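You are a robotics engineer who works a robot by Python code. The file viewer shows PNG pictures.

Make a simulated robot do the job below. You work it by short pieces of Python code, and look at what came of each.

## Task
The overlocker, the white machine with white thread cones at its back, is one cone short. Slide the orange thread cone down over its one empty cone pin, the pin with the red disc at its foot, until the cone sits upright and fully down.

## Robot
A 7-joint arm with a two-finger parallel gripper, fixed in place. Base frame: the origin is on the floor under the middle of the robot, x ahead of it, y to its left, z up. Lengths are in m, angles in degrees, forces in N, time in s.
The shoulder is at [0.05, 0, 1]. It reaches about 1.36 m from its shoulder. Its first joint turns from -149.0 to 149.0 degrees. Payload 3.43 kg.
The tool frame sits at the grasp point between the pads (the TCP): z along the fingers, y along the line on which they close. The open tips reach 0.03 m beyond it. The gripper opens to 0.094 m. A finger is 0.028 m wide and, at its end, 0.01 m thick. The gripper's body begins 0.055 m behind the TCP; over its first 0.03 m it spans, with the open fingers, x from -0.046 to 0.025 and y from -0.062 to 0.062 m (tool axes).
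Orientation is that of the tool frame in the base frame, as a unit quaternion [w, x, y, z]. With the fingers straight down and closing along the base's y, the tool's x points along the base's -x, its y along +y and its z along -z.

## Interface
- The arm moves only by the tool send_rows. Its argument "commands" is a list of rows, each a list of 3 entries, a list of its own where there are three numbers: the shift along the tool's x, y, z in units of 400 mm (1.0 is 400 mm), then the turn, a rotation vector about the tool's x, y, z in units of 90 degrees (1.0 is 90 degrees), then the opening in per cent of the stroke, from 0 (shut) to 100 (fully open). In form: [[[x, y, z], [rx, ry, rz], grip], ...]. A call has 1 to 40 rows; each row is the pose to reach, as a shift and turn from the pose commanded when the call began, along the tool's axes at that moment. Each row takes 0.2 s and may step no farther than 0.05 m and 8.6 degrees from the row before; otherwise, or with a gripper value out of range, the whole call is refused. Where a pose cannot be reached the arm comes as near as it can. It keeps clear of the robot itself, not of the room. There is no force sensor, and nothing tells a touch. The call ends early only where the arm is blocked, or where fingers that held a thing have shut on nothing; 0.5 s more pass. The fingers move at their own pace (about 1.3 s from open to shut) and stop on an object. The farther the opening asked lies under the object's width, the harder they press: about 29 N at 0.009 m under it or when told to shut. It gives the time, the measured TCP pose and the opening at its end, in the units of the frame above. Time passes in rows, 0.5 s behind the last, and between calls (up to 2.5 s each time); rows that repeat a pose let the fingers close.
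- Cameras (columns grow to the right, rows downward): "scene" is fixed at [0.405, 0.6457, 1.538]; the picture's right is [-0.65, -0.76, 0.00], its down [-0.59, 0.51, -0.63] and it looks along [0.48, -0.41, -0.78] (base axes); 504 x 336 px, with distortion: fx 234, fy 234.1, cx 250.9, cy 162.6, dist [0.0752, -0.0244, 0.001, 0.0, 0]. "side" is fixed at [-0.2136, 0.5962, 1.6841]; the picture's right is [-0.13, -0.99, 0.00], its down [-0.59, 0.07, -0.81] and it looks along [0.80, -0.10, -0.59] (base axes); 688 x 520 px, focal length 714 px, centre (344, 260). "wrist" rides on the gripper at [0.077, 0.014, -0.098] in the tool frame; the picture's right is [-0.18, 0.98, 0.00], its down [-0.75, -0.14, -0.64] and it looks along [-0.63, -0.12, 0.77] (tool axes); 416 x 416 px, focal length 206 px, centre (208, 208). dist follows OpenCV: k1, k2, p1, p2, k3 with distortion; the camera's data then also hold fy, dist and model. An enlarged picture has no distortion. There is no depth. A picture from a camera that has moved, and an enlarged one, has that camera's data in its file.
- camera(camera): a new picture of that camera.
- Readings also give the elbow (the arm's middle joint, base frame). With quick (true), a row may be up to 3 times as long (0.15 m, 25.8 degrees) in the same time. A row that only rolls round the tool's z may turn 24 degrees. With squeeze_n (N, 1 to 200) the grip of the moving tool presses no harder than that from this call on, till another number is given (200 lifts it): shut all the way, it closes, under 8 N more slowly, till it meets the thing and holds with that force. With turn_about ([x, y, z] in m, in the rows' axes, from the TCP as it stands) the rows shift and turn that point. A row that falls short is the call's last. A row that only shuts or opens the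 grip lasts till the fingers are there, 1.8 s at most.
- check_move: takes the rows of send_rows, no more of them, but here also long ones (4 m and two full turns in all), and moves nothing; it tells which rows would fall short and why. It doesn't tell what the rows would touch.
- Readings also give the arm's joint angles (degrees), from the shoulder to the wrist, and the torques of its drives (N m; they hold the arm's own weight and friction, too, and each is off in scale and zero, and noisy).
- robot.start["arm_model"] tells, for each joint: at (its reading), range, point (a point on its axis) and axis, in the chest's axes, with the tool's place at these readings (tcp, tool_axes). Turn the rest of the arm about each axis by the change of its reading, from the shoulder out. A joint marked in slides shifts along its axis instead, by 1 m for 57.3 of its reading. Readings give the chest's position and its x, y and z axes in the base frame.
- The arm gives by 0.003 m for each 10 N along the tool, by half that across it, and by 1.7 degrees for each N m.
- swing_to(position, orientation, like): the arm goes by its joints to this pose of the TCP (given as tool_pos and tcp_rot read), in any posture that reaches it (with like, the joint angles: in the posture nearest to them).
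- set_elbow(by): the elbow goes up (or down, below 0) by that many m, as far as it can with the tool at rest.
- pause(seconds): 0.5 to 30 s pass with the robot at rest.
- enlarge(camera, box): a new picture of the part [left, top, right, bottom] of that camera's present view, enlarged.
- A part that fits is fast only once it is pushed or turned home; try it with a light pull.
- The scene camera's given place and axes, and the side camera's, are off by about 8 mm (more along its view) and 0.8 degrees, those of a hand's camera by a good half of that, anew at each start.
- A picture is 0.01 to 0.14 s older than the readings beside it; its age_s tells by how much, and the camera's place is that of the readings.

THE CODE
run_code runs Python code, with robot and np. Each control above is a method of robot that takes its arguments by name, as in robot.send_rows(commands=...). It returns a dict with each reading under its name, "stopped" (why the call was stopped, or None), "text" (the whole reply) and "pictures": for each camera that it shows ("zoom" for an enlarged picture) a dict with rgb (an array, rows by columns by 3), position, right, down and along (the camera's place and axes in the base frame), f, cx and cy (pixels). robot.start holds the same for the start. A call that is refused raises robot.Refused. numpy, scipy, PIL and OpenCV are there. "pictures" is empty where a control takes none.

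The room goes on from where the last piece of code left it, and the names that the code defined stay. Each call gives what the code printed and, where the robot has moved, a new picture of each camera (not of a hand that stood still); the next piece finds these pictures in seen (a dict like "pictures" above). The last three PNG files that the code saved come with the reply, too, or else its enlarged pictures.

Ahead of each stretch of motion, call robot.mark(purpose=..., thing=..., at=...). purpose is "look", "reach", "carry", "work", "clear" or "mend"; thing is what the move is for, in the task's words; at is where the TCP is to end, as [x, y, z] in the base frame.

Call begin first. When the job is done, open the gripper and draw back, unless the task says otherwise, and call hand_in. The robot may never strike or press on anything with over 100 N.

Request:
begin()

```text
The code runs in /workdir/runs/start0.
time_s: 0.0
tool_pos: [0.9789, 0.1304, 1.1601]
tcp_rot: [0.001, 0.0, 1.0, 0.0]
gripper_width: 0.094
joint angles: [-7.9, 111.0, 12.9, 16.1, 0.0, -111.0, 7.9]
joint torques: [-0.43, 29.83, 14.18, 10.41, 0.06, -0.11, -0.05]
elbow: [0.886, 0.1155, 1.3251]
chest position: [0.0005, -0.0008, 0.9997]
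chest axes: [[1.0, 0.0, 0.0], [0.0, 1.0, 0.0], [0.0, 0.0, 1.0]]
at 0 s; pictures: scene, wrist, side
```

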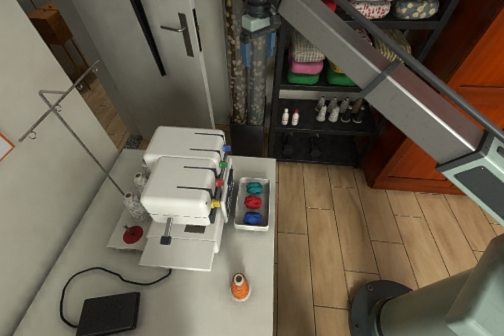

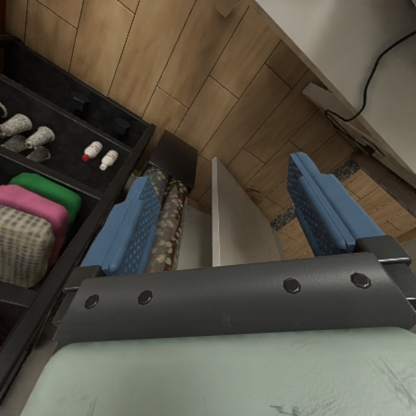

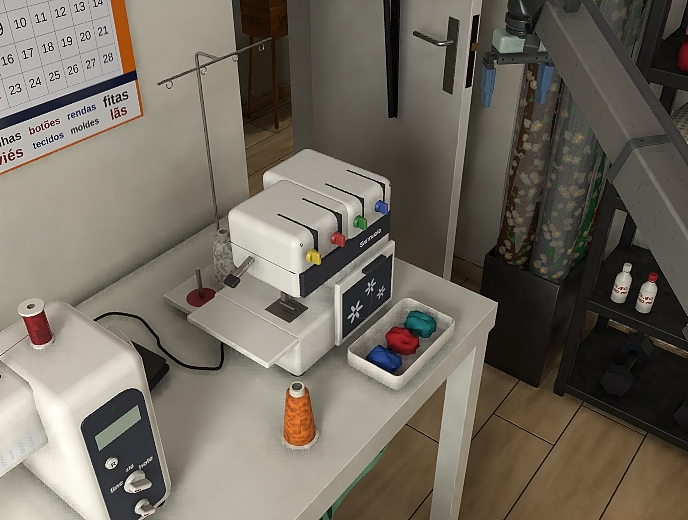

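```python
import json
print({k:v for k,v in robot.start.items() if k not in('pictures','text')})
for k,p in robot.start['pictures'].items():
    print(k,{a:b for a,b in p.items() if a!='rgb'})
from PIL import Image
Z={}
def zoom(name,cam,box):
    r=robot.enlarge(camera=cam,box=box)
    p=r['pictures']['zoom']; Z[name]=p
    Image.fromarray(np.asarray(p['rgb']).astype(np.uint8)).save(name+'.png')
    print(name,p['rgb'].shape,{a:b for a,b in p.items() if a!='rgb'})
    return p
zoom('side_cone','side',[245,360,355,470])
zoom('side_pin','side',[150,210,270,330])
zoom('scene_pin','scene',[95,160,185,260])
```

```text
{'stopped': None, 'time_s': 0.0, 'tool_pos': [0.9789, 0.1304, 1.1601], 'tcp_rot': [0.001, 0.0, 1.0, 0.0], 'gripper_width': 0.094, 'joint angles': [-7.9, 111.0, 12.9, 16.1, 0.0, -111.0, 7.9], 'joint torques': [-0.43, 29.83, 14.18, 10.41, 0.06, -0.11, -0.05], 'elbow': [0.886, 0.1155, 1.3251], 'chest position': [0.0005, -0.0008, 0.9997], 'chest axes': [[1.0, 0.0, 0.0], [0.0, 1.0, 0.0], [0.0, 0.0, 1.0]], 'arm_model': {'at': [-7.9, 110.97, 12.85, 16.07, 0.0, -110.97, 7.9], 'range': [[-147.0, 147.0], [38.0, 138.0], [0.0, 19.0], [0.0, 19.0], [-164.0, 164.0], [-115.0, 115.0], [-172.0, 172.0]], 'point': [[0.05, 0.0, -0.13], [0.05, 0.0, 0.0], [0.6089, 0.0776, 0.2163], [0.8869, 0.1161, 0.3239], [0.8869, 0.1161, 0.3239], [0.9794, 0.129, 0.3597], [0.9794, 0.129, 0.2947]], 'axis': [[0.0, 0.0, -1.0], [0.1375, -0.9905, 0.0], [0.9249, 0.1284, 0.3579], [0.9249, 0.1284, 0.3579], [0.9249, 0.1284, 0.3579], [0.1374, -0.9905, 0.0001], [0.0001, -0.0001, -1.0]], 'slides': [False, False, True, True, False, False, False], 'tcp': [0.9794, 0.129, 0.1597], 'tool_axes': [[-1.0, 0.0, -0.0001], [0.0, 1.0, -0.0001], [0.0001, -0.0001, -1.0]]}}
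scene {'position': array([0.405 , 0.6457, 1.538 ]), 'right': array([-0.6486, -0.7612,  0.    ]), 'down': array([-0.5932,  0.5054, -0.6267]), 'along': array([ 0.477 , -0.4064, -0.7793]), 'f': 234.0, 'cx': 250.9, 'cy': 162.6, 'fy': 234.1, 'dist': array([ 0.0752, -0.0244,  0.001 ,  0.    ,  0.    ]), 'model': 'radial', 'age_s': 0.074}
wrist {'position': array([0.9026, 0.1434, 1.2575]), 'right': array([1.839e-01, 9.829e-01, 2.000e-04]), 'down': array([ 0.7549, -0.1414,  0.6405]), 'along': array([ 0.6296, -0.1176, -0.7681]), 'f': 206.3, 'cx': 208.0, 'cy': 208.0, 'age_s': 0.033}
side {'position': array([-0.2136,  0.5962,  1.6841]), 'right': array([-0.1257, -0.9921,  0.    ]), 'down': array([-0.5868,  0.0744, -0.8063]), 'along': array([ 0.7999, -0.1014, -0.5915]), 'f': 714.3, 'cx': 344.0, 'cy': 260.0, 'age_s': 0.113}
side_cone (520, 688, 3) {'position': array([-0.2136,  0.5962,  1.6841]), 'right': array([-0.1257, -0.9921,  0.    ]), 'down': array([-0.5868,  0.0744, -0.8063]), 'along': array([ 0.7999, -0.1014, -0.5915]), 'f': 3376.9, 'cx': 552.0, 'cy': -472.7, 'age_s': 0.113}
side_pin (520, 688, 3) {'position': array([-0.2136,  0.5962,  1.6841]), 'right': array([-0.1257, -0.9921,  0.    ]), 'down': array([-0.5868,  0.0744, -0.8063]), 'along': array([ 0.7999, -0.1014, -0.5915]), 'f': 3095.5, 'cx': 924.7, 'cy': 216.7, 'age_s': 0.113}
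scene_pin (332, 504, 3) {'position': array([0.405 , 0.6457, 1.538 ]), 'right': array([-0.6486, -0.7612,  0.    ]), 'down': array([-0.5932,  0.5054, -0.6267]), 'along': array([ 0.477 , -0.4064, -0.7793]), 'f': 790.7, 'cx': 617.8, 'cy': 8.7, 'age_s': 0.074}
at 0 s; pictures: side_cone.png, side_pin.png, scene_pin.png
```

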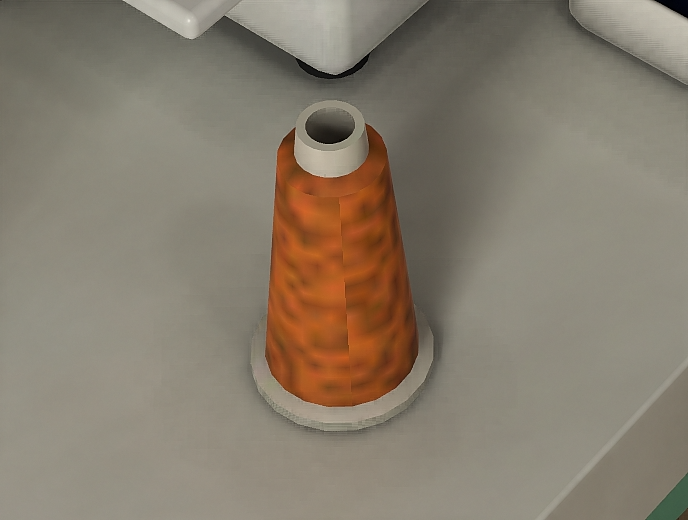

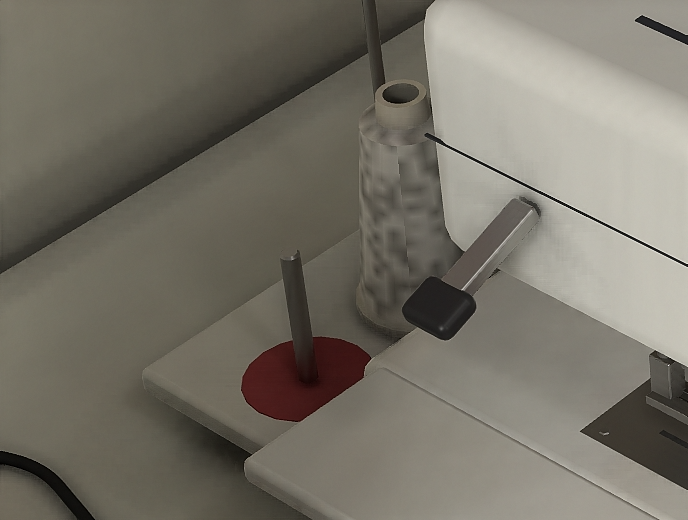

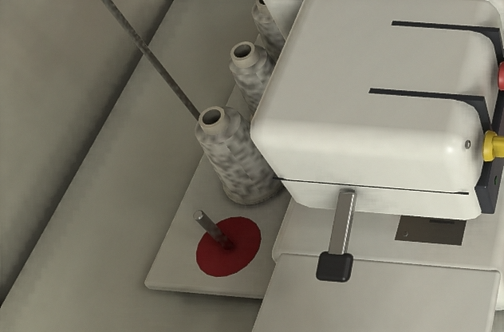

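```python
zoom('scene_cone','scene',[210,262,270,312])
zoom('scene_stand','scene',[0,40,180,220])
zoom('side_stand','side',[130,20,300,150])
```

```text
scene_cone (332, 504, 3) {'position': array([0.405 , 0.6457, 1.538 ]), 'right': array([-0.6486, -0.7612,  0.    ]), 'down': array([-0.5932,  0.5054, -0.6267]), 'along': array([ 0.477 , -0.4064, -0.7793]), 'f': 1634.3, 'cx': 326.7, 'cy': -683.5, 'age_s': 0.074}
scene_stand (332, 504, 3) {'position': array([0.405 , 0.6457, 1.538 ]), 'right': array([-0.6486, -0.7612,  0.    ]), 'down': array([-0.5932,  0.5054, -0.6267]), 'along': array([ 0.477 , -0.4064, -0.7793]), 'f': 439.5, 'cx': 483.4, 'cy': 225.2, 'age_s': 0.074}
side_stand (520, 688, 3) {'position': array([-0.2136,  0.5962,  1.6841]), 'right': array([-0.1257, -0.9921,  0.    ]), 'down': array([-0.5868,  0.0744, -0.8063]), 'along': array([ 0.7999, -0.1014, -0.5915]), 'f': 2857.4, 'cx': 860.0, 'cy': 960.0, 'age_s': 0.113}
at 0 s; pictures: scene_cone.png, scene_stand.png, side_stand.png
```

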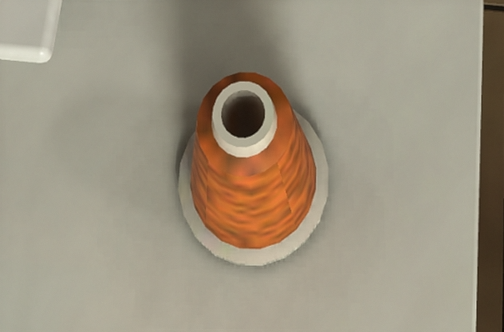

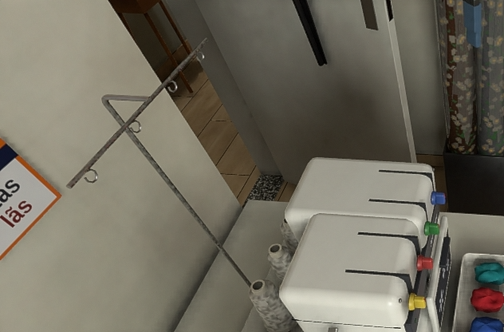

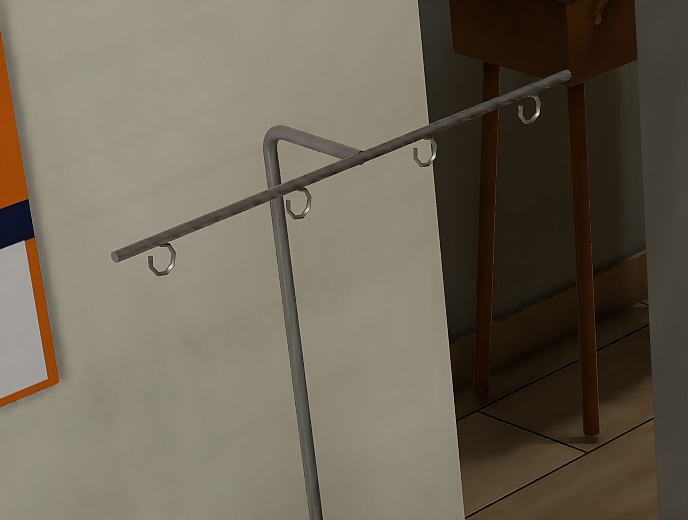

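```python
zoom('scene_pin2','scene',[108,210,160,255])
zoom('side_grip','side',[460,0,590,120])
zoom('scene_grip','scene',[220,0,300,70])
```

```text
scene_pin2 (332, 504, 3) {'position': array([0.405 , 0.6457, 1.538 ]), 'right': array([-0.6486, -0.7612,  0.    ]), 'down': array([-0.5932,  0.5054, -0.6267]), 'along': array([ 0.477 , -0.4064, -0.7793]), 'f': 1751.5, 'cx': 1106.3, 'cy': -345.2, 'age_s': 0.074}
side_grip (520, 688, 3) {'position': array([-0.2136,  0.5962,  1.6841]), 'right': array([-0.1257, -0.9921,  0.    ]), 'down': array([-0.5868,  0.0744, -0.8063]), 'along': array([ 0.7999, -0.1014, -0.5915]), 'f': 3095.5, 'cx': -440.3, 'cy': 1126.7, 'age_s': 0.113}
scene_grip (332, 504, 3) {'position': array([0.405 , 0.6457, 1.538 ]), 'right': array([-0.6486, -0.7612,  0.    ]), 'down': array([-0.5932,  0.5054, -0.6267]), 'along': array([ 0.477 , -0.4064, -0.7793]), 'f': 1162.0, 'cx': 207.4, 'cy': 785.6, 'age_s': 0.074}
at 0 s; pictures: scene_pin2.png, side_grip.png, scene_grip.png
```

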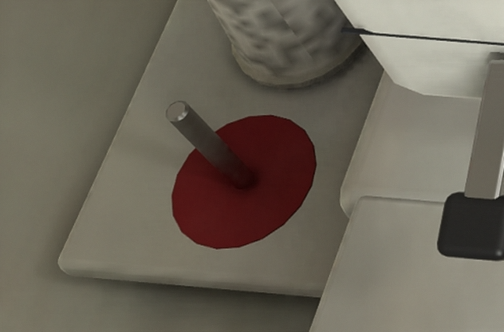

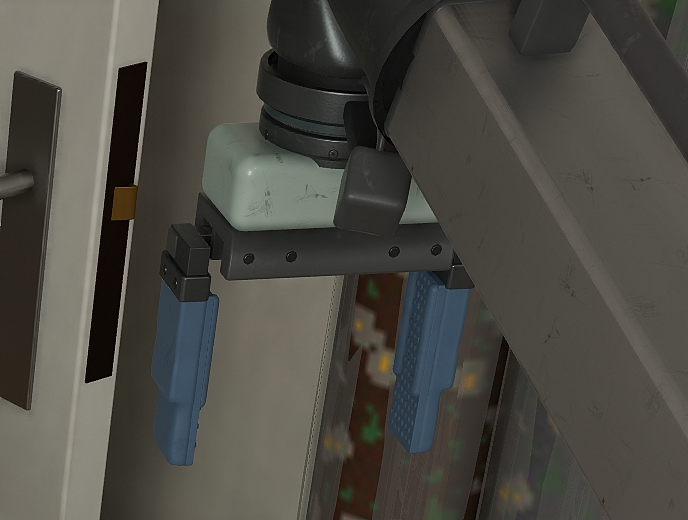

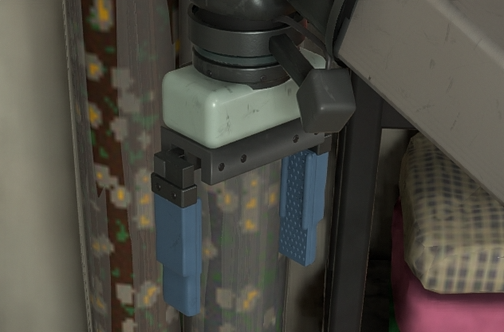

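```python
def ray(p,u,v):
    d=np.array(p['along'])+np.array(p['right'])*(u-p['cx'])/p['f']+np.array(p['down'])*(v-p['cy'])/p['f']
    return np.array(p['position'],float),d/np.linalg.norm(d)
def tri(*obs):
    A=np.zeros((3,3));b=np.zeros(3);rs=[]
    for p,u,v in obs:
        if isinstance(p,str):p=Z[p]
        o,d=ray(p,u,v);M=np.eye(3)-np.outer(d,d);A+=M;b+=M@o;rs.append((o,M))
    x=np.linalg.solve(A,b)
    return x,[round(float(np.linalg.norm(M@(x-o))),4) for o,M in rs]
def onz(p,u,v,z):
    if isinstance(p,str):p=Z[p]
    o,d=ray(p,u,v);return o+d*(z-o[2])/d[2]
def proj(p,X):
    if isinstance(p,str):p=Z[p]
    q=np.array(X)-p['position'];w=q@p['along']
    return np.array([p['cx']+p['f']*(q@p['right'])/w,p['cy']+p['f']*(q@p['down'])/w])
np.set_printoptions(precision=4,suppress=True)
M={
'cone top':(('side_cone',330,125),('scene_cone',243,113)),
'cone base':(('side_cone',342,355),('scene_cone',253.5,183)),
'pin top':(('side_pin',290,255),('scene_pin2',177,111)),
'pin base':(('side_pin',308,378),('scene_pin2',244,180)),
'white top':(('side_pin',401,94),('scene_pin',212,116)),
'bar near':(('side_stand',115,257),('scene_stand',70,185)),
'bar far':(('side_stand',569,75),('scene_stand',205,40)),
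'bar mid':(('side_stand',362,157),('scene_stand',150,99)),
'pole top':(('side_stand',271,133),('scene_stand',105,97)),
'lever':(('side_pin',439,303),('scene_pin',334,267)),
'lever root':(('side_pin',527,203),('scene_pin',348,191)),
'plate corner':(('side_pin',143,375),('scene_pin2',60,263)),
'finger L':(('side_grip',180,463),('scene_grip',186,312)),
'finger R':(('side_grip',414,448),('scene_grip',298,262)),
'bed corner':(('side_cone',190,30),('scene_cone',48,56)),
}
for k,v in M.items():print(k,*tri(*v))
for s in(1,-1):
    X=[0.9789,0.1304+s*0.052,1.1301]
    print(proj('side_grip',X),proj('scene_grip',X))
```

```text
cone top [0.5345 0.5733 0.9039] [0.0016, 0.0016]
cone base [0.5331 0.574  0.7961] [0.002, 0.002]
pin top [0.8593 0.7324 0.8957] [0.0013, 0.0013]
pin base [0.858  0.7324 0.8296] [0.0011, 0.0011]
white top [0.9102 0.6815 0.9394] [0.0008, 0.0008]
bar near [0.85   0.7479 1.2563] [0.0005, 0.0005]
bar far [1.0386 0.568  1.2525] [0.0018, 0.0018]
bar mid [0.9381 0.6565 1.2579] [0.0013, 0.0013]
pole top [0.9757 0.6936 1.2563] [0.0, 0.0]
lever [0.6913 0.6615 0.9923] [0.0019, 0.0019]
lever root [0.7273 0.6271 1.0082] [0.0013, 0.0013]
plate corner [0.8767 0.8051 0.8237] [0.0009, 0.0009]
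finger L [0.9738 0.1797 1.1312] [0.001, 0.001]
finger R [0.9744 0.0762 1.1315] [0.0014, 0.0014]
bed corner [0.6011 0.6152 0.8855] [0.0011, 0.0011]
[169.2752 462.8132] [178.246  310.3801]
[403.8647 450.1073] [291.63   260.5233]
at 0 s; pictures: none, as the robot has not moved
```

```python
zoom('side_mach','side',[150,130,430,400])
zoom('scene_mach','scene',[100,115,280,280])
zoom('scene_low','scene',[0,200,290,336])
P0=np.array([0.859,0.732,0]);U=np.array([0.724,-0.69,0]);W=np.array([0.69,0.724,0])
def uw(X):d=np.array(X)-P0;return np.array([d@U,d@W,d[2]])
M2={'seam rear':(('side_pin',426,134),('scene_pin2',342,30)),
'slot end':(('side_pin',637,18),('scene_pin',370,91)),
'bed rear corner':(('side_pin',246,460),('scene_pin2',300,400)),
}
for k,v in {**M,**M2}.items():
    x,e=tri(*v);print(k,uw(x),e)
S=robot.start['pictures']
for uv in[(0,272),(420,25)]:print('table rear',uw(onz('side_pin',*uv,0.795)))
for uv in[(497,302),(300,520)]:print('table front',uw(onz(S['side'],*uv,0.795)),onz(S['side'],*uv,0.795))
for z in(1.0,1.05,1.1,1.15):
    print(z,[uw(onz(S['side'],*uv,z)) for uv in[(31,306),(60,302),(138,355)]])
```

```text
side_mach (520, 688, 3) {'position': array([-0.2136,  0.5962,  1.6841]), 'right': array([-0.1257, -0.9921,  0.    ]), 'down': array([-0.5868,  0.0744, -0.8063]), 'along': array([ 0.7999, -0.1014, -0.5915]), 'f': 1375.8, 'cx': 448.0, 'cy': 250.4, 'age_s': 0.113}
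scene_mach (332, 504, 3) {'position': array([0.405 , 0.6457, 1.538 ]), 'right': array([-0.6486, -0.7612,  0.    ]), 'down': array([-0.5932,  0.5054, -0.6267]), 'along': array([ 0.477 , -0.4064, -0.7793]), 'f': 477.6, 'cx': 372.2, 'cy': 96.7, 'age_s': 0.074}
scene_low (332, 504, 3) {'position': array([0.405 , 0.6457, 1.538 ]), 'right': array([-0.6486, -0.7612,  0.    ]), 'down': array([-0.5932,  0.5054, -0.6267]), 'along': array([ 0.477 , -0.4064, -0.7793]), 'f': 425.2, 'cx': 433.2, 'cy': 23.7, 'age_s': 0.074}
cone top [-0.1255 -0.3388  0.9039] [0.0016, 0.0016]
cone base [-0.127  -0.3393  0.7961] [0.002, 0.002]
pin top [-0.0001  0.0005  0.8957] [0.0013, 0.0013]
pin base [-0.001  -0.0004  0.8296] [0.0011, 0.0011]
white top [ 0.0719 -0.0012  0.9394] [0.0008, 0.0008]
bar near [-0.0175  0.0053  1.2563] [0.0005, 0.0005]
bar far [0.2431 0.0052 1.2525] [0.0018, 0.0018]
bar mid [ 0.1093 -0.0001  1.2579] [0.0013, 0.0013]
pole top [0.111  0.0528 1.2563] [0.0, 0.0]
lever [-0.0728 -0.1667  0.9923] [0.0019, 0.0019]
lever root [-0.023  -0.1669  1.0082] [0.0013, 0.0013]
plate corner [-0.0376  0.0652  0.8237] [0.0009, 0.0009]
finger L [ 0.4642 -0.3207  1.1312] [0.001, 0.001]
finger R [ 0.5361 -0.3951  1.1315] [0.0014, 0.0014]
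bed corner [-0.1062 -0.2625  0.8855] [0.0011, 0.0011]
seam rear [-0.0192 -0.1125  1.015 ] [0.0014, 0.0014]
slot end [ 0.021  -0.188   1.0748] [0.0011, 0.0011]
bed rear corner [-0.1041 -0.084   0.8968] [0.0002, 0.0002]
table rear [-0.003   0.2074  0.795 ]
table rear [0.2723 0.1983 0.795 ]
table front [ 0.3584 -0.4412  0.795 ] [0.8141 0.1655 0.795 ]
table front [-0.2416 -0.4362  0.795 ] [0.3832 0.5829 0.795 ]
1.0 [array([-0.3019,  0.0214,  1.    ]), array([-0.2705, -0.0054,  1.    ]), array([-0.277 , -0.1883,  1.    ])]
1.05 [array([-0.3297, -0.0415,  1.05  ]), array([-0.3007, -0.0663,  1.05  ]), array([-0.3066, -0.2358,  1.05  ])]
1.1 [array([-0.3576, -0.1043,  1.1   ]), array([-0.3308, -0.1272,  1.1   ]), array([-0.3363, -0.2834,  1.1   ])]
1.15 [array([-0.3854, -0.1672,  1.15  ]), array([-0.3609, -0.1881,  1.15  ]), array([-0.366 , -0.3309,  1.15  ])]
at 0 s; pictures: side_mach.png, scene_mach.png, scene_low.png
```

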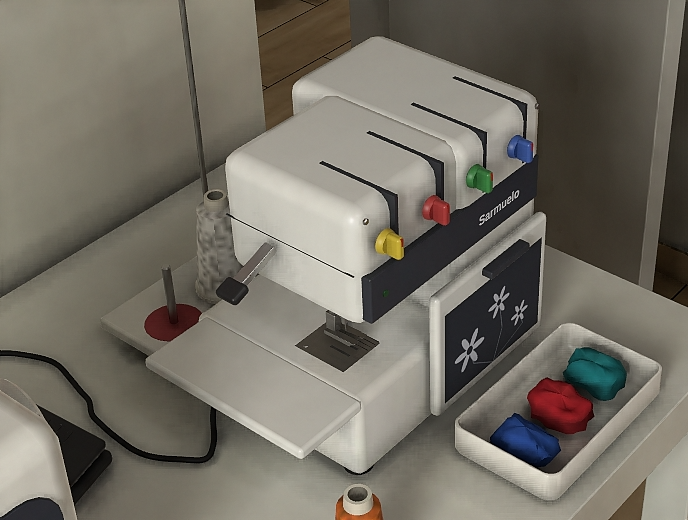

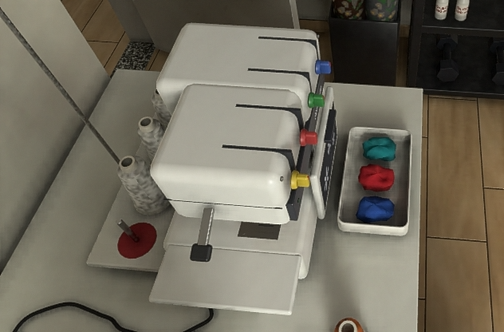

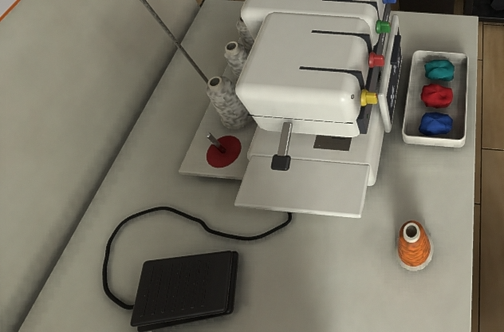

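```python
zoom('side_sew','side',[0,280,260,520])
zoom('side_arm','side',[450,0,688,260])
zoom('scene_arm','scene',[220,0,504,230])
for uv in[(170,490),(170,505),(165,519)]:print(uw(onz(S['side'],*uv,0.795)))
```

```text
side_sew (520, 688, 3) {'position': array([-0.2136,  0.5962,  1.6841]), 'right': array([-0.1257, -0.9921,  0.    ]), 'down': array([-0.5868,  0.0744, -0.8063]), 'along': array([ 0.7999, -0.1014, -0.5915]), 'f': 1547.7, 'cx': 745.3, 'cy': -43.3, 'age_s': 0.113}
side_arm (520, 688, 3) {'position': array([-0.2136,  0.5962,  1.6841]), 'right': array([-0.1257, -0.9921,  0.    ]), 'down': array([-0.5868,  0.0744, -0.8063]), 'along': array([ 0.7999, -0.1014, -0.5915]), 'f': 1428.7, 'cx': 0.0, 'cy': 520.0, 'age_s': 0.113}
scene_arm (332, 504, 3) {'position': array([0.405 , 0.6457, 1.538 ]), 'right': array([-0.6486, -0.7612,  0.    ]), 'down': array([-0.5932,  0.5054, -0.6267]), 'along': array([ 0.477 , -0.4064, -0.7793]), 'f': 345.2, 'cx': 124.1, 'cy': 233.1, 'age_s': 0.074}
[-0.316  -0.2518  0.795 ]
[-0.3334 -0.2708  0.795 ]
[-0.3532 -0.2822  0.795 ]
at 0 s; pictures: side_sew.png, side_arm.png, scene_arm.png
```

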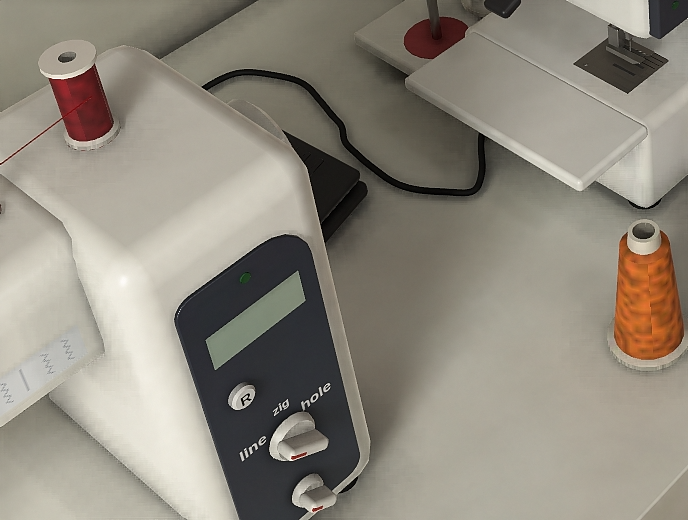

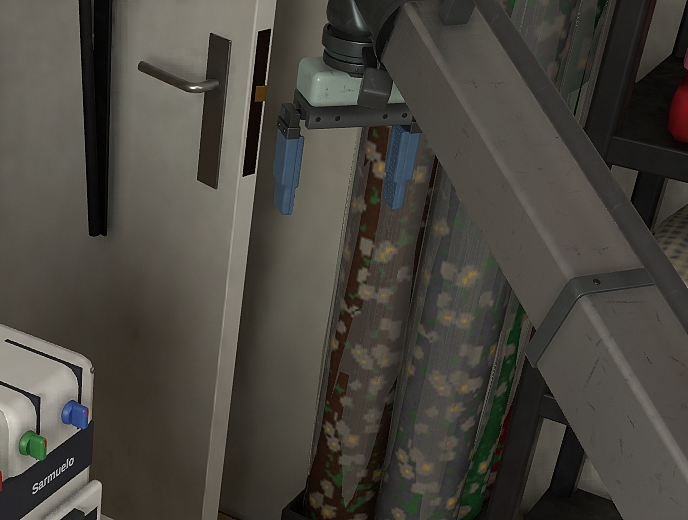

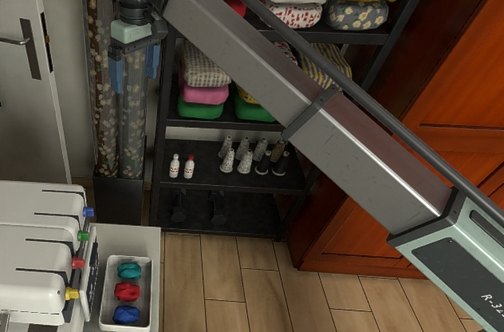

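```python
zoom('scene_boom','scene',[270,0,420,110])
zoom('side_boom','side',[560,90,688,210])
zoom('side_lever','side',[205,225,320,312])
```

```text
scene_boom (332, 504, 3) {'position': array([0.405 , 0.6457, 1.538 ]), 'right': array([-0.6486, -0.7612,  0.    ]), 'down': array([-0.5932,  0.5054, -0.6267]), 'along': array([ 0.477 , -0.4064, -0.7793]), 'f': 724.6, 'cx': -30.2, 'cy': 489.5, 'age_s': 0.074}
side_boom (520, 688, 3) {'position': array([-0.2136,  0.5962,  1.6841]), 'right': array([-0.1257, -0.9921,  0.    ]), 'down': array([-0.5868,  0.0744, -0.8063]), 'along': array([ 0.7999, -0.1014, -0.5915]), 'f': 3095.5, 'cx': -802.7, 'cy': 736.7, 'age_s': 0.113}
side_lever (520, 688, 3) {'position': array([-0.2136,  0.5962,  1.6841]), 'right': array([-0.1257, -0.9921,  0.    ]), 'down': array([-0.5868,  0.0744, -0.8063]), 'along': array([ 0.7999, -0.1014, -0.5915]), 'f': 4269.6, 'cx': 831.1, 'cy': 209.2, 'age_s': 0.113}
at 0 s; pictures: scene_boom.png, side_boom.png, side_lever.png
```

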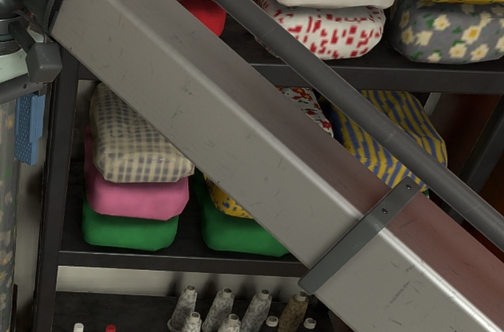

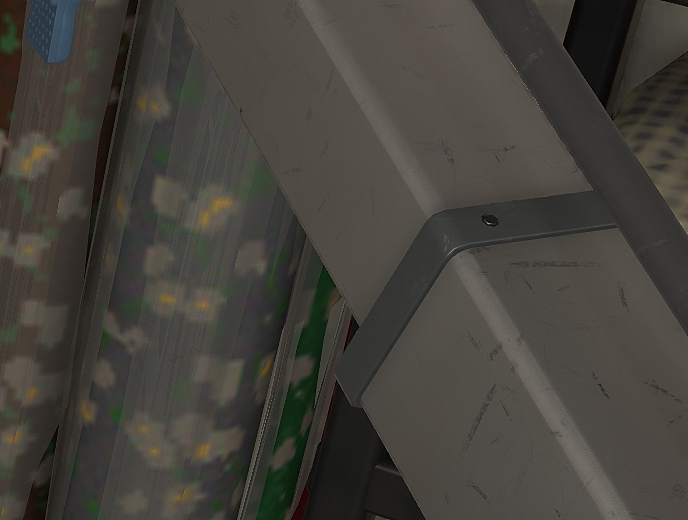

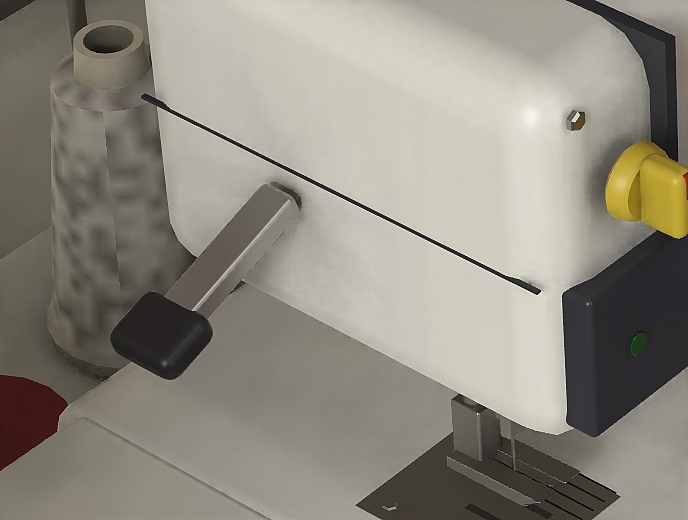

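```python
SH=np.array([0.05,0,1.0]);ax=np.array([0.9249,0.1284,0.3579]);lf=np.array([-0.1375,0.9905,0]);up=np.cross(ax,lf)
def boomc(X):d=X-SH;return np.array([d@ax,d@lf,d@up])
for k,v in {'screw':(('side_boom',490,220),('scene_boom',386,211)),'low corner':(('side_boom',358,406),('scene_boom',311,294)),'low corner2':(('side_boom',335,374),('scene_boom',298,285)),'top corner':(('side_boom',452,252),('scene_boom',380,229))}.items():
    x,e=tri(*v);print(k,boomc(x),e)
# outer section lower-left edge: rays in the cross-section plane
def line2(p,u,v):
    o,d=ray(Z[p],u,v);return boomc(o)[1:],np.array([d@lf,d@up])
def inter(a,b):
    t=np.linalg.solve(np.array([a[1],-b[1]]).T,b[0]-a[0]);return a[0]+a[1]*t[0]
for a in[line2('side_boom',300,222),line2('scene_boom',200,176),line2('scene_boom',300,106)]:
    n=np.array([a[1][1],-a[1][0]]);n/=np.linalg.norm(n);print(n,a[0]@n, 'half if square',abs(a[0]@n)/np.abs(n).sum())
sh=uw(SH);print(sh)
for t in(25,30,33,36,40):
    wc=np.array([-0.2*np.sin(np.radians(t)),0,0.925+0.2*np.cos(np.radians(t))])
    print(t,[sh+(wc-sh)*(w-sh[1])/(0-sh[1]) for w in(-0.167,-0.28)])
```

```text
screw [0.5941 0.0269 0.0457] [0.0001, 0.0001]
low corner [ 0.5878  0.0394 -0.0329] [0.0003, 0.0003]
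low corner2 [ 0.6006  0.0421 -0.0322] [0.0008, 0.0008]
top corner [0.5879 0.0408 0.041 ] [0.0002, 0.0002]
[-0.7729  0.6346] -0.038402526184688084 half if square 0.02728552767199471
[-0.5535  0.8328] -0.03986720110553821 half if square 0.028756925657753517
[-0.4497  0.8932] 0.042256568096338376 half if square 0.031467126428417536
[-0.0806 -1.0882  1.    ]
25 [array([-0.0839, -0.167 ,  1.09  ]), array([-0.0835, -0.28  ,  1.0789])]
30 [array([-0.097 , -0.167 ,  1.0831]), array([-0.095 , -0.28  ,  1.0729])]
33 [array([-0.1046, -0.167 ,  1.0785]), array([-0.1016, -0.28  ,  1.0689])]
36 [array([-0.1119, -0.167 ,  1.0735]), array([-0.1081, -0.28  ,  1.0645])]
40 [array([-0.1212, -0.167 ,  1.0662]), array([-0.1162, -0.28  ,  1.0581])]
at 0 s; pictures: none, as the robot has not moved
```

```python
from scipy.spatial.transform import Rotation as Rot, Slerp
from scipy.interpolate import CubicSpline
U=U/np.linalg.norm(U);W=W/np.linalg.norm(W);ZZ=np.array([0,0,1.])
def xyz(u,w,z):return P0+u*U+w*W+z*ZZ
t=np.radians(32)
tz=np.sin(t)*U-np.cos(t)*ZZ;tx=-np.cos(t)*U-np.sin(t)*ZZ;ty=np.cross(tz,tx)
RG=Rot.from_matrix(np.array([tx,ty,tz]).T)
cmd={'p':np.array([0.979,0.130,1.160]),'R':Rot.from_quat([0,1,0,0]),'g':100}
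def rows(poses):
    out=[]
    for p,R,g in poses:
        out.append([(cmd['R'].inv().apply(p-cmd['p'])/0.4).tolist(),((cmd['R'].inv()*R).as_rotvec(degrees=True)/90).tolist(),float(g)])
    return out
LOG=[]
def show(r):
    print({k:r[k] for k in r if k not in('pictures','text','chest position','chest axes')}); print('uw',uw(r['tool_pos']))
def go(poses,**kw):
    r=robot.send_rows(commands=rows(poses),**kw)
    cmd.update(p=poses[-1][0],R=poses[-1][1],g=poses[-1][2]);LOG.append(r);show(r);print('cmd',cmd['p'],cmd['R'].as_quat()[[3,0,1,2]]);return r
def ease(n,a=0.25,b=0.3):
    s=(np.arange(n*20)+.5)/(n*20);v=np.minimum(1,np.minimum(s/a,(1-s)/b));v=np.sin(v*np.pi/2);c=np.cumsum(v);return (c/c[-1])[19::20]
def path(pts,n,R1=None,g1=None,a=.25,b=.3):
    pts=np.array([cmd['p']]+list(pts));d=np.r_[0,np.cumsum(np.linalg.norm(np.diff(pts,axis=0),axis=1))]
    cs=CubicSpline(d/d[-1],pts,bc_type='natural');s=ease(n,a,b)
    R1=cmd['R'] if R1 is None else R1;g1=cmd['g'] if g1 is None else g1
    sl=Slerp([0,1],Rot.concatenate([cmd['R'],R1]))
    return [(cs(x),sl(min(x,1)),cmd['g']+(g1-cmd['g'])*x) for x in s]
pl=path([xyz(0.15,-0.405,1.125),xyz(-0.06,-0.375,1.055),xyz(-0.135,-0.337,0.965)],24,RG,78)
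for p,R,g in pl:print(uw(p),uw(p-0.2*R.apply([0,0,1])),round(g))
print(max(np.linalg.norm(np.diff([p for p,_,_ in pl],axis=0),axis=1)))
print(robot.check_move(commands=rows(pl))['text'])
```

```text
[ 0.4976 -0.354   1.1597] [ 0.4969 -0.3543  1.3597] 100
[ 0.4841 -0.3571  1.1587] [ 0.4813 -0.3582  1.3586] 99
[ 0.4626 -0.3619  1.1571] [ 0.4564 -0.3643  1.357 ] 99
[ 0.4346 -0.3681  1.1549] [ 0.4239 -0.372   1.3546] 98
[ 0.4019 -0.3751  1.1524] [ 0.386  -0.3805  1.3517] 97
[ 0.3667 -0.3821  1.1494] [ 0.3451 -0.3889  1.3482] 96
[ 0.3309 -0.3885  1.1463] [ 0.3035 -0.3966  1.3442] 94
[ 0.2949 -0.3941  1.1428] [ 0.2617 -0.4032  1.3398] 93
[ 0.2586 -0.3987  1.1389] [ 0.2196 -0.4086  1.3348] 92
[ 0.2219 -0.4022  1.1347] [ 0.1772 -0.4126  1.3293] 91
[ 0.1849 -0.4043  1.1299] [ 0.1344 -0.4151  1.3231] 90
[ 0.1475 -0.405   1.1246] [ 0.0912 -0.4158  1.3162] 89
[ 0.1098 -0.404   1.1186] [ 0.0478 -0.4147  1.3085] 88
[ 0.0724 -0.4014  1.1113] [ 0.0048 -0.4116  1.2992] 86
[ 0.0361 -0.3972  1.102 ] [-0.0371 -0.4068  1.2879] 85
[ 0.0015 -0.3914  1.0901] [-0.0771 -0.4001  1.2737] 84
[-0.0305 -0.3841  1.0748] [-0.1145 -0.3917  1.2561] 83
[-0.0589 -0.3754  1.0558] [-0.1481 -0.3816  1.2348] 82
[-0.0824 -0.3659  1.0341] [-0.1764 -0.3707  1.2106] 81
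[-0.1012 -0.3566  1.0121] [-0.1993 -0.3599  1.1864] 80
[-0.1158 -0.3484  0.9927] [-0.2173 -0.3504  1.165 ] 79
[-0.1264 -0.3422  0.9776] [-0.2303 -0.3431  1.1485] 78
[-0.1328 -0.3383  0.9682] [-0.2383 -0.3386  1.1381] 78
[-0.135 -0.337  0.965] [-0.241  -0.337   1.1346] 78
0.03820740542400023
every row is in reach
at 0 s; pictures: scene, wrist, side
```

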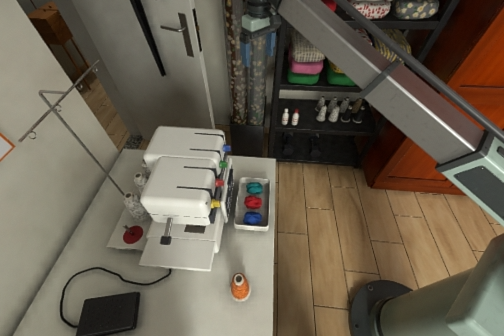

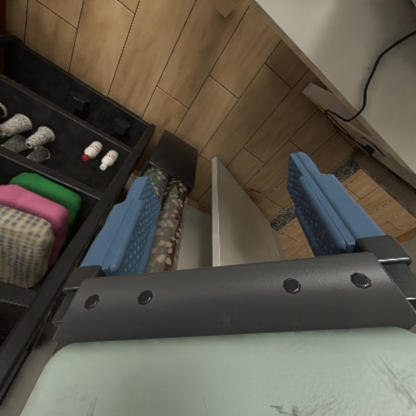

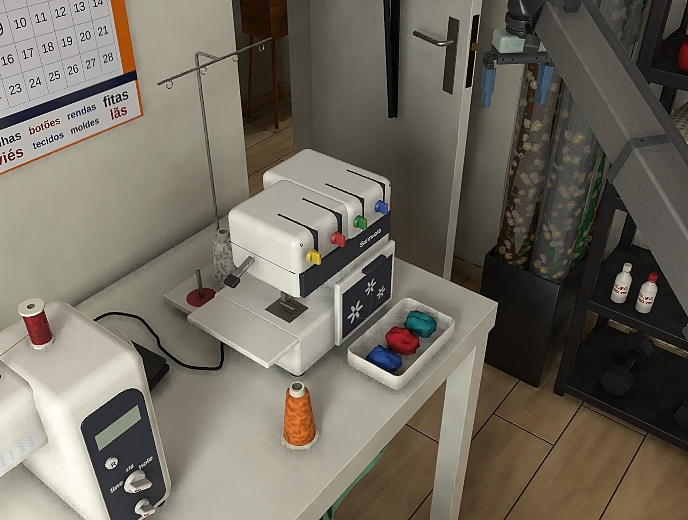

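```python
k=uw(tri(('side_mach',402,246),('scene_mach',310,180))[0]);print('knob',k)
assert k[1]>-0.305
pl=path([xyz(0.15,-0.405,1.125),xyz(-0.06,-0.375,1.052),xyz(-0.133,-0.336,0.957)],22,RG,78)
robot.mark(purpose='reach',thing='orange thread cone',at=xyz(-0.125,-0.336,0.891).tolist())
r=go(pl)
```

```text
knob [-0.0008 -0.2892  1.0461]
{'stopped': None, 'time_s': 4.8, 'tool_pos': [0.5316, 0.5792, 0.9562], 'tcp_rot': [0.257, 0.356, 0.892, -0.106], 'gripper_width': 0.0751, 'joint angles': [-58.3, 99.3, 6.6, 9.4, -32.5, -104.4, 94.9], 'joint torques': [-0.08, 23.77, 5.67, 4.61, -0.48, -0.1, 0.11], 'elbow': [0.4024, 0.5687, 1.1112], "joints allow a turn about the tool's z of": [70.0, -260.0]}
uw [-0.1316 -0.3365  0.9562]
cmd [0.5309 0.5805 0.957 ] [ 0.2559  0.3572  0.8924 -0.1024]
at 5 s; pictures: scene, wrist, side
```

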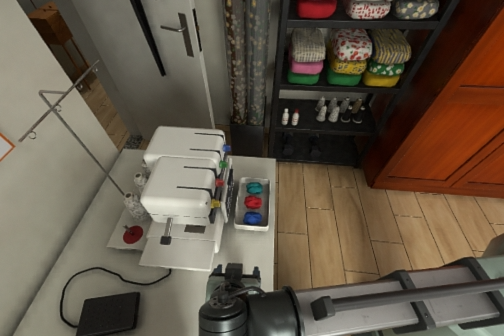

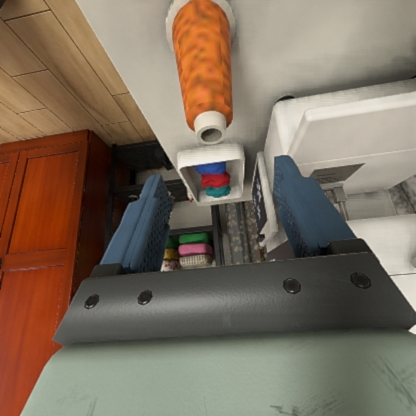

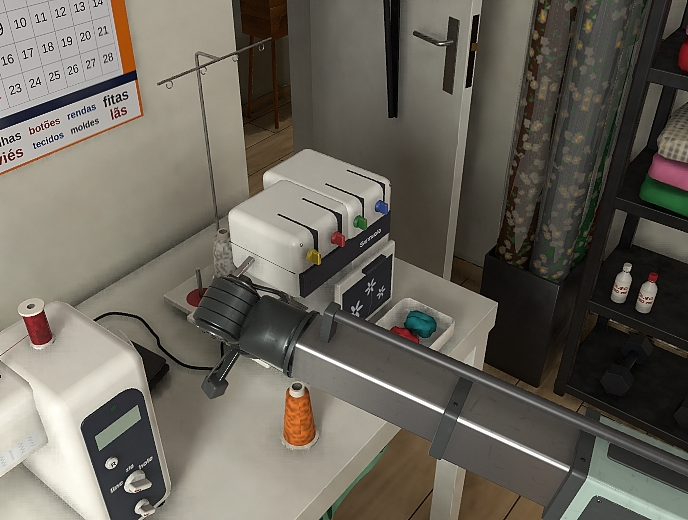

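```python
S1=dict(seen)
zoom('w1_top','wrist',[175,92,245,162])
zoom('w1_all','wrist',[100,0,320,220])
zoom('scene_grip1','scene',[200,250,275,300])
```

```text
w1_top (416, 416, 3) {'position': array([0.4557, 0.6714, 0.9965]), 'right': array([0.7914, 0.6042, 0.0927]), 'down': array([ 0.1197, -0.302 ,  0.9457]), 'along': array([ 0.5994, -0.7374, -0.3113]), 'f': 1225.9, 'cx': 196.1, 'cy': 689.4, 'age_s': 0.038}
w1_all (416, 416, 3) {'position': array([0.4557, 0.6714, 0.9965]), 'right': array([0.7914, 0.6042, 0.0927]), 'down': array([ 0.1197, -0.302 ,  0.9457]), 'along': array([ 0.5994, -0.7374, -0.3113]), 'f': 390.1, 'cx': 204.2, 'cy': 393.3, 'age_s': 0.038}
scene_grip1 (332, 504, 3) {'position': array([0.405 , 0.6457, 1.538 ]), 'right': array([-0.6486, -0.7612,  0.    ]), 'down': array([-0.5932,  0.5054, -0.6267]), 'along': array([ 0.477 , -0.4064, -0.7793]), 'f': 1592.5, 'cx': 341.5, 'cy': -583.6, 'age_s': 0.111}
at 5 s; pictures: w1_top.png, w1_all.png, scene_grip1.png
```

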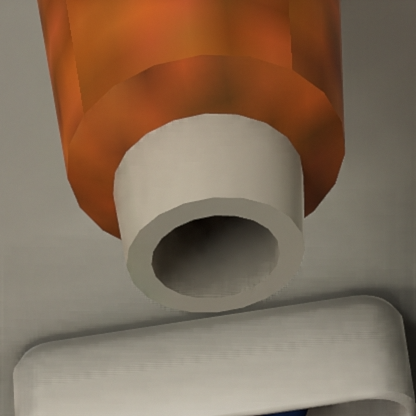

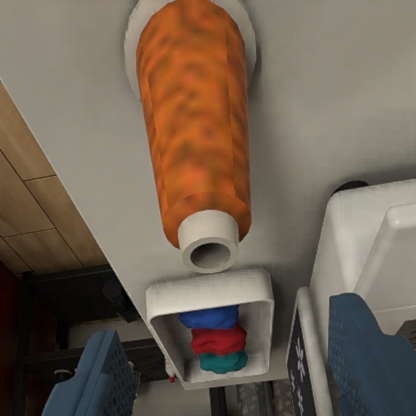

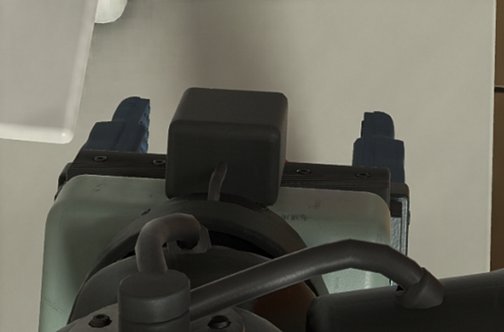

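```python
for obs in[(('w1_top',215,256),('side_cone',330,125)),(('w1_top',215,256),('scene_cone',243,113)),(('w1_top',215,256),('side_cone',330,125),('scene_cone',243,113))]:
    x,e=tri(*obs);print(uw(x),e)
print('base',uw(tri(('w1_all',190,42),('side_cone',342,355))[0]),uw(onz('w1_all',190,42,0.796)))
for z in(0.9,0.904,0.908):print(uw(onz('w1_top',215,256,z)))
def pose(r):
    q=r['tcp_rot'];return np.array(r['tool_pos']),Rot.from_quat([q[1],q[2],q[3],q[0]])
p,R=pose(r)
for s in(1,-1):
  for x in(-.01,.01):
    X=p+R.apply([x,s*(0.0375+0.005),0.03]);print(s,x,proj('scene_grip1',X),proj('w1_all',X))
print('cone top in scene_grip1',proj('scene_grip1',tri(*M['cone top'])[0]))
# depth from ring size
ct=tri(*M['cone top'])[0]
for n,wd in(('side_cone',70),('scene_cone',59)):
    print(n,wd/Z[n]['f']*((ct-Z[n]['position'])@Z[n]['along']))
print('wrist',178/Z['w1_top']['f']*((ct-Z['w1_top']['position'])@Z['w1_top']['along']))
```

```text
[-0.1151 -0.3316  0.8922] [0.0007, 0.0007]
[-0.1253 -0.3341  0.9002] [0.0035, 0.0035]
[-0.1227 -0.3349  0.8983] [0.0041, 0.0027, 0.0037]
base [-0.1168 -0.3289  0.774 ] [-0.1347 -0.3279  0.796 ]
[-0.1242 -0.3306  0.9   ]
[-0.1294 -0.3303  0.904 ]
[-0.1346 -0.3299  0.908 ]
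1 -0.01 [140.2937 104.4234] [319.0088 344.2324]
1 0.01 [137.0638 162.4982] [319.0498 297.0194]
-1 -0.01 [376.2091 117.8554] [108.6186 376.6418]
-1 0.01 [373.8976 176.3278] [ 90.7121 335.4106]
cone top in scene_grip1 [262.9376 189.1154]
side_cone 0.02201841753049004
scene_cone 0.021131462444352545
wrist 0.021543457272806182
at 5 s; pictures: none, as the robot has not moved
```

```python
zoom('w1_fl','wrist',[70,165,220,315])
zoom('w1_fr','wrist',[235,145,385,295])
zoom('w1_bed','wrist',[260,80,380,200])
```

```text
w1_fl (416, 416, 3) {'position': array([0.4557, 0.6714, 0.9965]), 'right': array([0.7914, 0.6042, 0.0927]), 'down': array([ 0.1197, -0.302 ,  0.9457]), 'along': array([ 0.5994, -0.7374, -0.3113]), 'f': 572.1, 'cx': 382.7, 'cy': 119.3, 'age_s': 0.038}
w1_fr (416, 416, 3) {'position': array([0.4557, 0.6714, 0.9965]), 'right': array([0.7914, 0.6042, 0.0927]), 'down': array([ 0.1197, -0.302 ,  0.9457]), 'along': array([ 0.5994, -0.7374, -0.3113]), 'f': 572.1, 'cx': -74.9, 'cy': 174.7, 'age_s': 0.038}
w1_bed (416, 416, 3) {'position': array([0.4557, 0.6714, 0.9965]), 'right': array([0.7914, 0.6042, 0.0927]), 'down': array([ 0.1197, -0.302 ,  0.9457]), 'along': array([ 0.5994, -0.7374, -0.3113]), 'f': 715.1, 'cx': -180.3, 'cy': 443.7, 'age_s': 0.038}
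at 5 s; pictures: w1_fl.png, w1_fr.png, w1_bed.png
```

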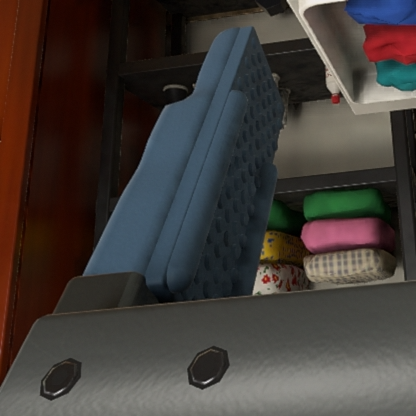

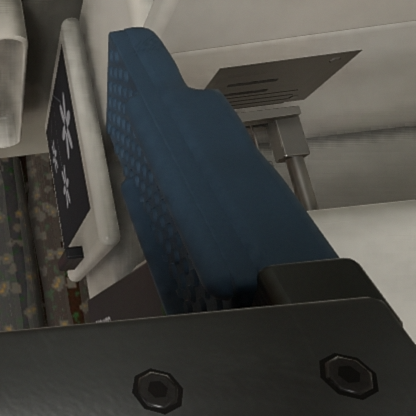

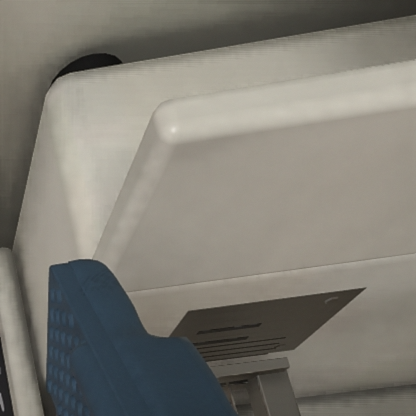

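```python
from scipy.optimize import least_squares
POSE={0:pose(robot.start),1:pose(LOG[0])}
def camtype(n):return 'wrist' if n.startswith('w') else n.split('_')[0]
def pidx(n):return int(n[1:].split('_')[0])
CI={'scene':0,'side':6,'wrist':12}
def corr(n,c):
    p=dict(Z[n]);k=camtype(n);d=c[CI[k]:CI[k]+3];w=c[CI[k]+3:CI[k]+6]
    if k=='wrist':
        R=POSE[pidx(n)][1];d=R.apply(d);w=R.apply(w)
    Q=Rot.from_rotvec(w);p['position']=p['position']+d
    for a in('right','down','along'):p[a]=Q.apply(p[a])
    return p
PT={k:list(v) for k,v in M.items() if k in('cone top','cone base','pin top','pin base','white top','bar near','bar far','bar mid','lever')}
PT['cone top'].append(('w1_top',215,256));PT['cone base'].append(('w1_all',190,45))
PT['seam']=list(M2['seam rear'])
PT['np rear left']=[('side_pin',580,432),('scene_pin',394.5,239.5),('w1_bed',366,288)]
PT['np front left']=[('side_mach',338,374),('scene_pin',462,245.5),('w1_bed',188,311)]
PT['head screw']=[('side_lever',576,120),('scene_pin',467,144)]
# gripper features: (image,u,v,pose,fn(g))
def scr(i):return lambda g:np.array([g[0],[g[2],g[3],-g[3],-g[2]][i],g[1]])
GF=[('side_grip',248,259,0,scr(0)),('side_grip',291,257,0,scr(1)),('side_grip',394,252,0,scr(2)),('side_grip',436,250,0,scr(3)),
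('scene_grip',222,167,0,scr(0)),('scene_grip',244,159,0,scr(1)),('scene_grip',295,140,0,scr(2)),
('w1_fr',349,376,1,scr(0)),('w1_fr',158,391,1,scr(1)),('w1_fl',208,367,1,scr(2)),('w1_fl',61,379,1,scr(3)),
('w1_fl',253,26,1,lambda g:np.array([g[4],-0.0375,0.03])),('w1_fr',108,32,1,lambda g:np.array([g[4],0.0375,0.03])),
('side_grip',193,465,0,lambda g:np.array([g[4],0.047,0.03])),('side_grip',410,453,0,lambda g:np.array([g[4],-0.047,0.03])),
('scene_grip',198,313,0,lambda g:np.array([g[4],0.047,0.03])),('scene_grip',305,266,0,lambda g:np.array([g[4],-0.047,0.03])),
('scene_grip1',150,98,1,lambda g:np.array([-g[4],0.0375,0.03])),('scene_grip1',364,111,1,lambda g:np.array([-g[4],-0.0375,0.03]))]
def solve(verbose=True):
    keys=list(PT);x0=np.r_[np.zeros(18),[0.02,-0.065,0.04,0.022,0.01],np.concatenate([tri(*PT[k])[0] for k in keys])]
    sig=np.r_[[.006]*3,[.009]*3,[.006]*3,[.009]*3,[.0035]*3,[.006]*3]
    def res(x,pr=False):
        c=x[:18];g=x[18:23];out=[c/sig,[(g[4]-.01)/.003]];C={}
        def e(n,u,v,X,nm):
            if n not in C:C[n]=corr(n,c)
            p=C[n];dep=(X-p['position'])@p['along'];s=np.hypot(1.0,0.0005*p['f']/dep)
            d=proj(p,X)-[u,v]
            if pr:print(nm,n,(d*dep/p['f']*1000).round(1))
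            return d/s
        for i,k in enumerate(keys):
            for n,u,v in PT[k]:out.append(e(n,u,v,x[23+3*i:26+3*i],k))
        for n,u,v,pi,fn in GF:out.append(e(n,u,v,POSE[pi][0]+POSE[pi][1].apply(fn(g)),'grip'))
        X={k:x[23+3*i:26+3*i] for i,k in enumerate(keys)}
        out.append((X['cone top']-X['cone base'])[:2]/.001);out.append((X['pin top']-X['pin base'])[:2]/.0007);out.append([(X['bar near']-X['bar far'])[2]/.001])
        return np.concatenate(out)
    s=least_squares(res,x0,x_scale=0.01);res(s.x,verbose)
    cov=np.linalg.inv(s.jac.T@s.jac);sd=np.sqrt(np.diag(cov))
    print('cost',s.cost,'cam',s.x[:18].reshape(6,3),'g',s.x[18:23])
    X={k:s.x[23+3*i:26+3*i] for i,k in enumerate(keys)}
    for i,k in enumerate(keys):print(k,uw(X[k]),sd[23+3*i:26+3*i])
    return s.x[:18],X
CC,XX=solve()
```

```text
cone top side_cone [-0.2 -0.6]
cone top scene_cone [-0.2  0.1]
cone top w1_top [-0.3 -0.3]
cone base side_cone [-0.5  1.1]
cone base scene_cone [-0.3 -0.2]
cone base w1_all [-0.3  1.2]
pin top side_pin [-0.3 -0.1]
pin top scene_pin2 [0.2 0. ]
pin base side_pin [-0.   0.1]
pin base scene_pin2 [ 0.  -0.2]
white top side_pin [ 0.1 -0. ]
white top scene_pin [-0.2  0.2]
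bar near side_stand [0.3 0.2]
bar near scene_stand [-0.8 -0. ]
bar far side_stand [-0.3  0.1]
bar far scene_stand [ 0.9 -1. ]
bar mid side_stand [-0.2  0. ]
bar mid scene_stand [ 0.4 -0.4]
lever side_pin [-0.4  0. ]
lever scene_pin [ 0.5 -0.4]
seam side_pin [-0.1  0. ]
seam scene_pin2 [ 0.1 -0.1]
np rear left side_pin [ 0.2 -0.3]
np rear left scene_pin [0.4 0.3]
np rear left w1_bed [ 0.1 -0.2]
np front left side_mach [ 3.4 -1.1]
np front left scene_pin [-0.6  1.9]
np front left w1_bed [ 0.5 -0.1]
head screw side_lever [-0.1  0. ]
head screw scene_pin [ 0.1 -0.1]
grip side_grip [0.6 0.1]
grip side_grip [0.3 0.1]
grip side_grip [-0.1  0.1]
grip side_grip [-0.2  0.1]
grip scene_grip [-0.5  0.4]
grip scene_grip [-0.4  0.1]
grip scene_grip [ 0.  -0.3]
grip w1_fr [ 0.2 -0.1]
grip w1_fr [ 0.3 -0.1]
grip w1_fl [0.2 0.1]
grip w1_fl [-0.1  0.1]
grip w1_fl [ 0.  -0.4]
grip w1_fr [-0.8  0.1]
grip side_grip [ 0.5 -0.3]
grip side_grip [-0.9 -0.2]
grip scene_grip [ 1.4 -0.7]
grip scene_grip [-1.   0.2]
grip scene_grip1 [1. 0.]
grip scene_grip1 [-0.7  0.1]
cost 32.48905220990167 cam [[-0.0004 -0.0028 -0.0036]
 [ 0.0013 -0.0015  0.0058]
 [-0.0008 -0.0004  0.0019]
 [ 0.001   0.0043  0.0019]
 [ 0.0014 -0.0065  0.0045]
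 [ 0.0076 -0.0086 -0.0119]] g [ 0.0237 -0.0635  0.039   0.0213  0.0128]
cone top [-0.1248 -0.3377  0.8982] [0.0007 0.0007 0.0012]
cone base [-0.1254 -0.3372  0.7852] [0.0009 0.0008 0.0019]
pin top [0.0011 0.0053 0.8869] [0.0024 0.001  0.0028]
pin base [0.001  0.0053 0.8188] [0.0024 0.0011 0.003 ]
white top [0.0743 0.0044 0.9302] [0.004  0.001  0.0035]
bar near [-0.0149  0.0115  1.2498] [0.0061 0.0013 0.003 ]
bar far [0.2414 0.0056 1.2497] [0.0073 0.0009 0.003 ]
bar mid [0.112  0.0047 1.2522] [0.0095 0.0009 0.0041]
lever [-0.0722 -0.1648  0.9862] [0.0021 0.0008 0.0024]
seam [-0.0183 -0.1097  1.0085] [0.0022 0.0007 0.0024]
np rear left [-0.0103 -0.1703  0.8851] [0.0015 0.0007 0.0015]
np front left [-0.0143 -0.2284  0.8864] [0.0014 0.0008 0.0014]
head screw [-0.0081 -0.2581  1.0568] [0.0021 0.0008 0.0022]
at 5 s; pictures: none, as the robot has not moved
```

```python
del PT['np front left']
CC,XX=solve(False)
ct=XX['cone top']
G=np.array([ct[0],ct[1],ct[2]-0.016]);print('grasp',G,uw(G))
assert np.linalg.norm(uw(G)-[-0.125,-0.3375,0.883])<0.005
robot.mark(purpose='reach',thing='orange thread cone',at=G.tolist())
r=go(path([G],6,a=.3,b=.5))
```

```text
cost 23.0245368466903 cam [[-0.0004 -0.0028 -0.0034]
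 [ 0.0014 -0.0015  0.0059]
 [-0.0011  0.0003  0.0018]
 [ 0.0011  0.0041  0.0015]
 [ 0.0014 -0.0063  0.0044]
 [ 0.0082 -0.0084 -0.0101]] g [ 0.0237 -0.0635  0.039   0.0214  0.0128]
cone top [-0.125  -0.3376  0.8984] [0.0008 0.0007 0.0012]
cone base [-0.1255 -0.3371  0.7854] [0.0009 0.0008 0.002 ]
pin top [0.001  0.0054 0.8869] [0.0024 0.001  0.0028]
pin base [0.0009 0.0054 0.8189] [0.0024 0.0011 0.0031]
white top [0.0742 0.0045 0.9302] [0.004  0.001  0.0036]
bar near [-0.0149  0.0118  1.2497] [0.0061 0.0013 0.003 ]
bar far [0.2415 0.0058 1.2497] [0.0074 0.0009 0.003 ]
bar mid [0.1119 0.0048 1.2523] [0.0095 0.0009 0.0041]
lever [-0.0723 -0.1646  0.9862] [0.0021 0.0008 0.0024]
seam [-0.0184 -0.1096  1.0085] [0.0022 0.0007 0.0024]
np rear left [-0.0105 -0.1706  0.8853] [0.0015 0.0007 0.0015]
head screw [-0.0083 -0.258   1.0568] [0.0021 0.0008 0.0022]
grasp [0.5356 0.5738 0.8824] [-0.125  -0.3376  0.8824]
{'stopped': None, 'time_s': 6.3, 'tool_pos': [0.536, 0.5717, 0.8828], 'tcp_rot': [0.256, 0.356, 0.893, -0.104], 'gripper_width': 0.0751, 'joint angles': [-57.7, 93.9, 6.3, 9.0, -31.8, -99.5, 97.4], 'joint torques': [-0.32, 22.86, 2.63, 2.42, -0.54, -0.15, -0.12], 'elbow': [0.4067, 0.5605, 1.0461], "joints allow a turn about the tool's z of": [70.0, -270.0]}
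uw [-0.1232 -0.3389  0.8828]
cmd [0.5356 0.5738 0.8824] [ 0.2559  0.3572  0.8924 -0.1024]
at 6 s; pictures: scene, wrist, side
```

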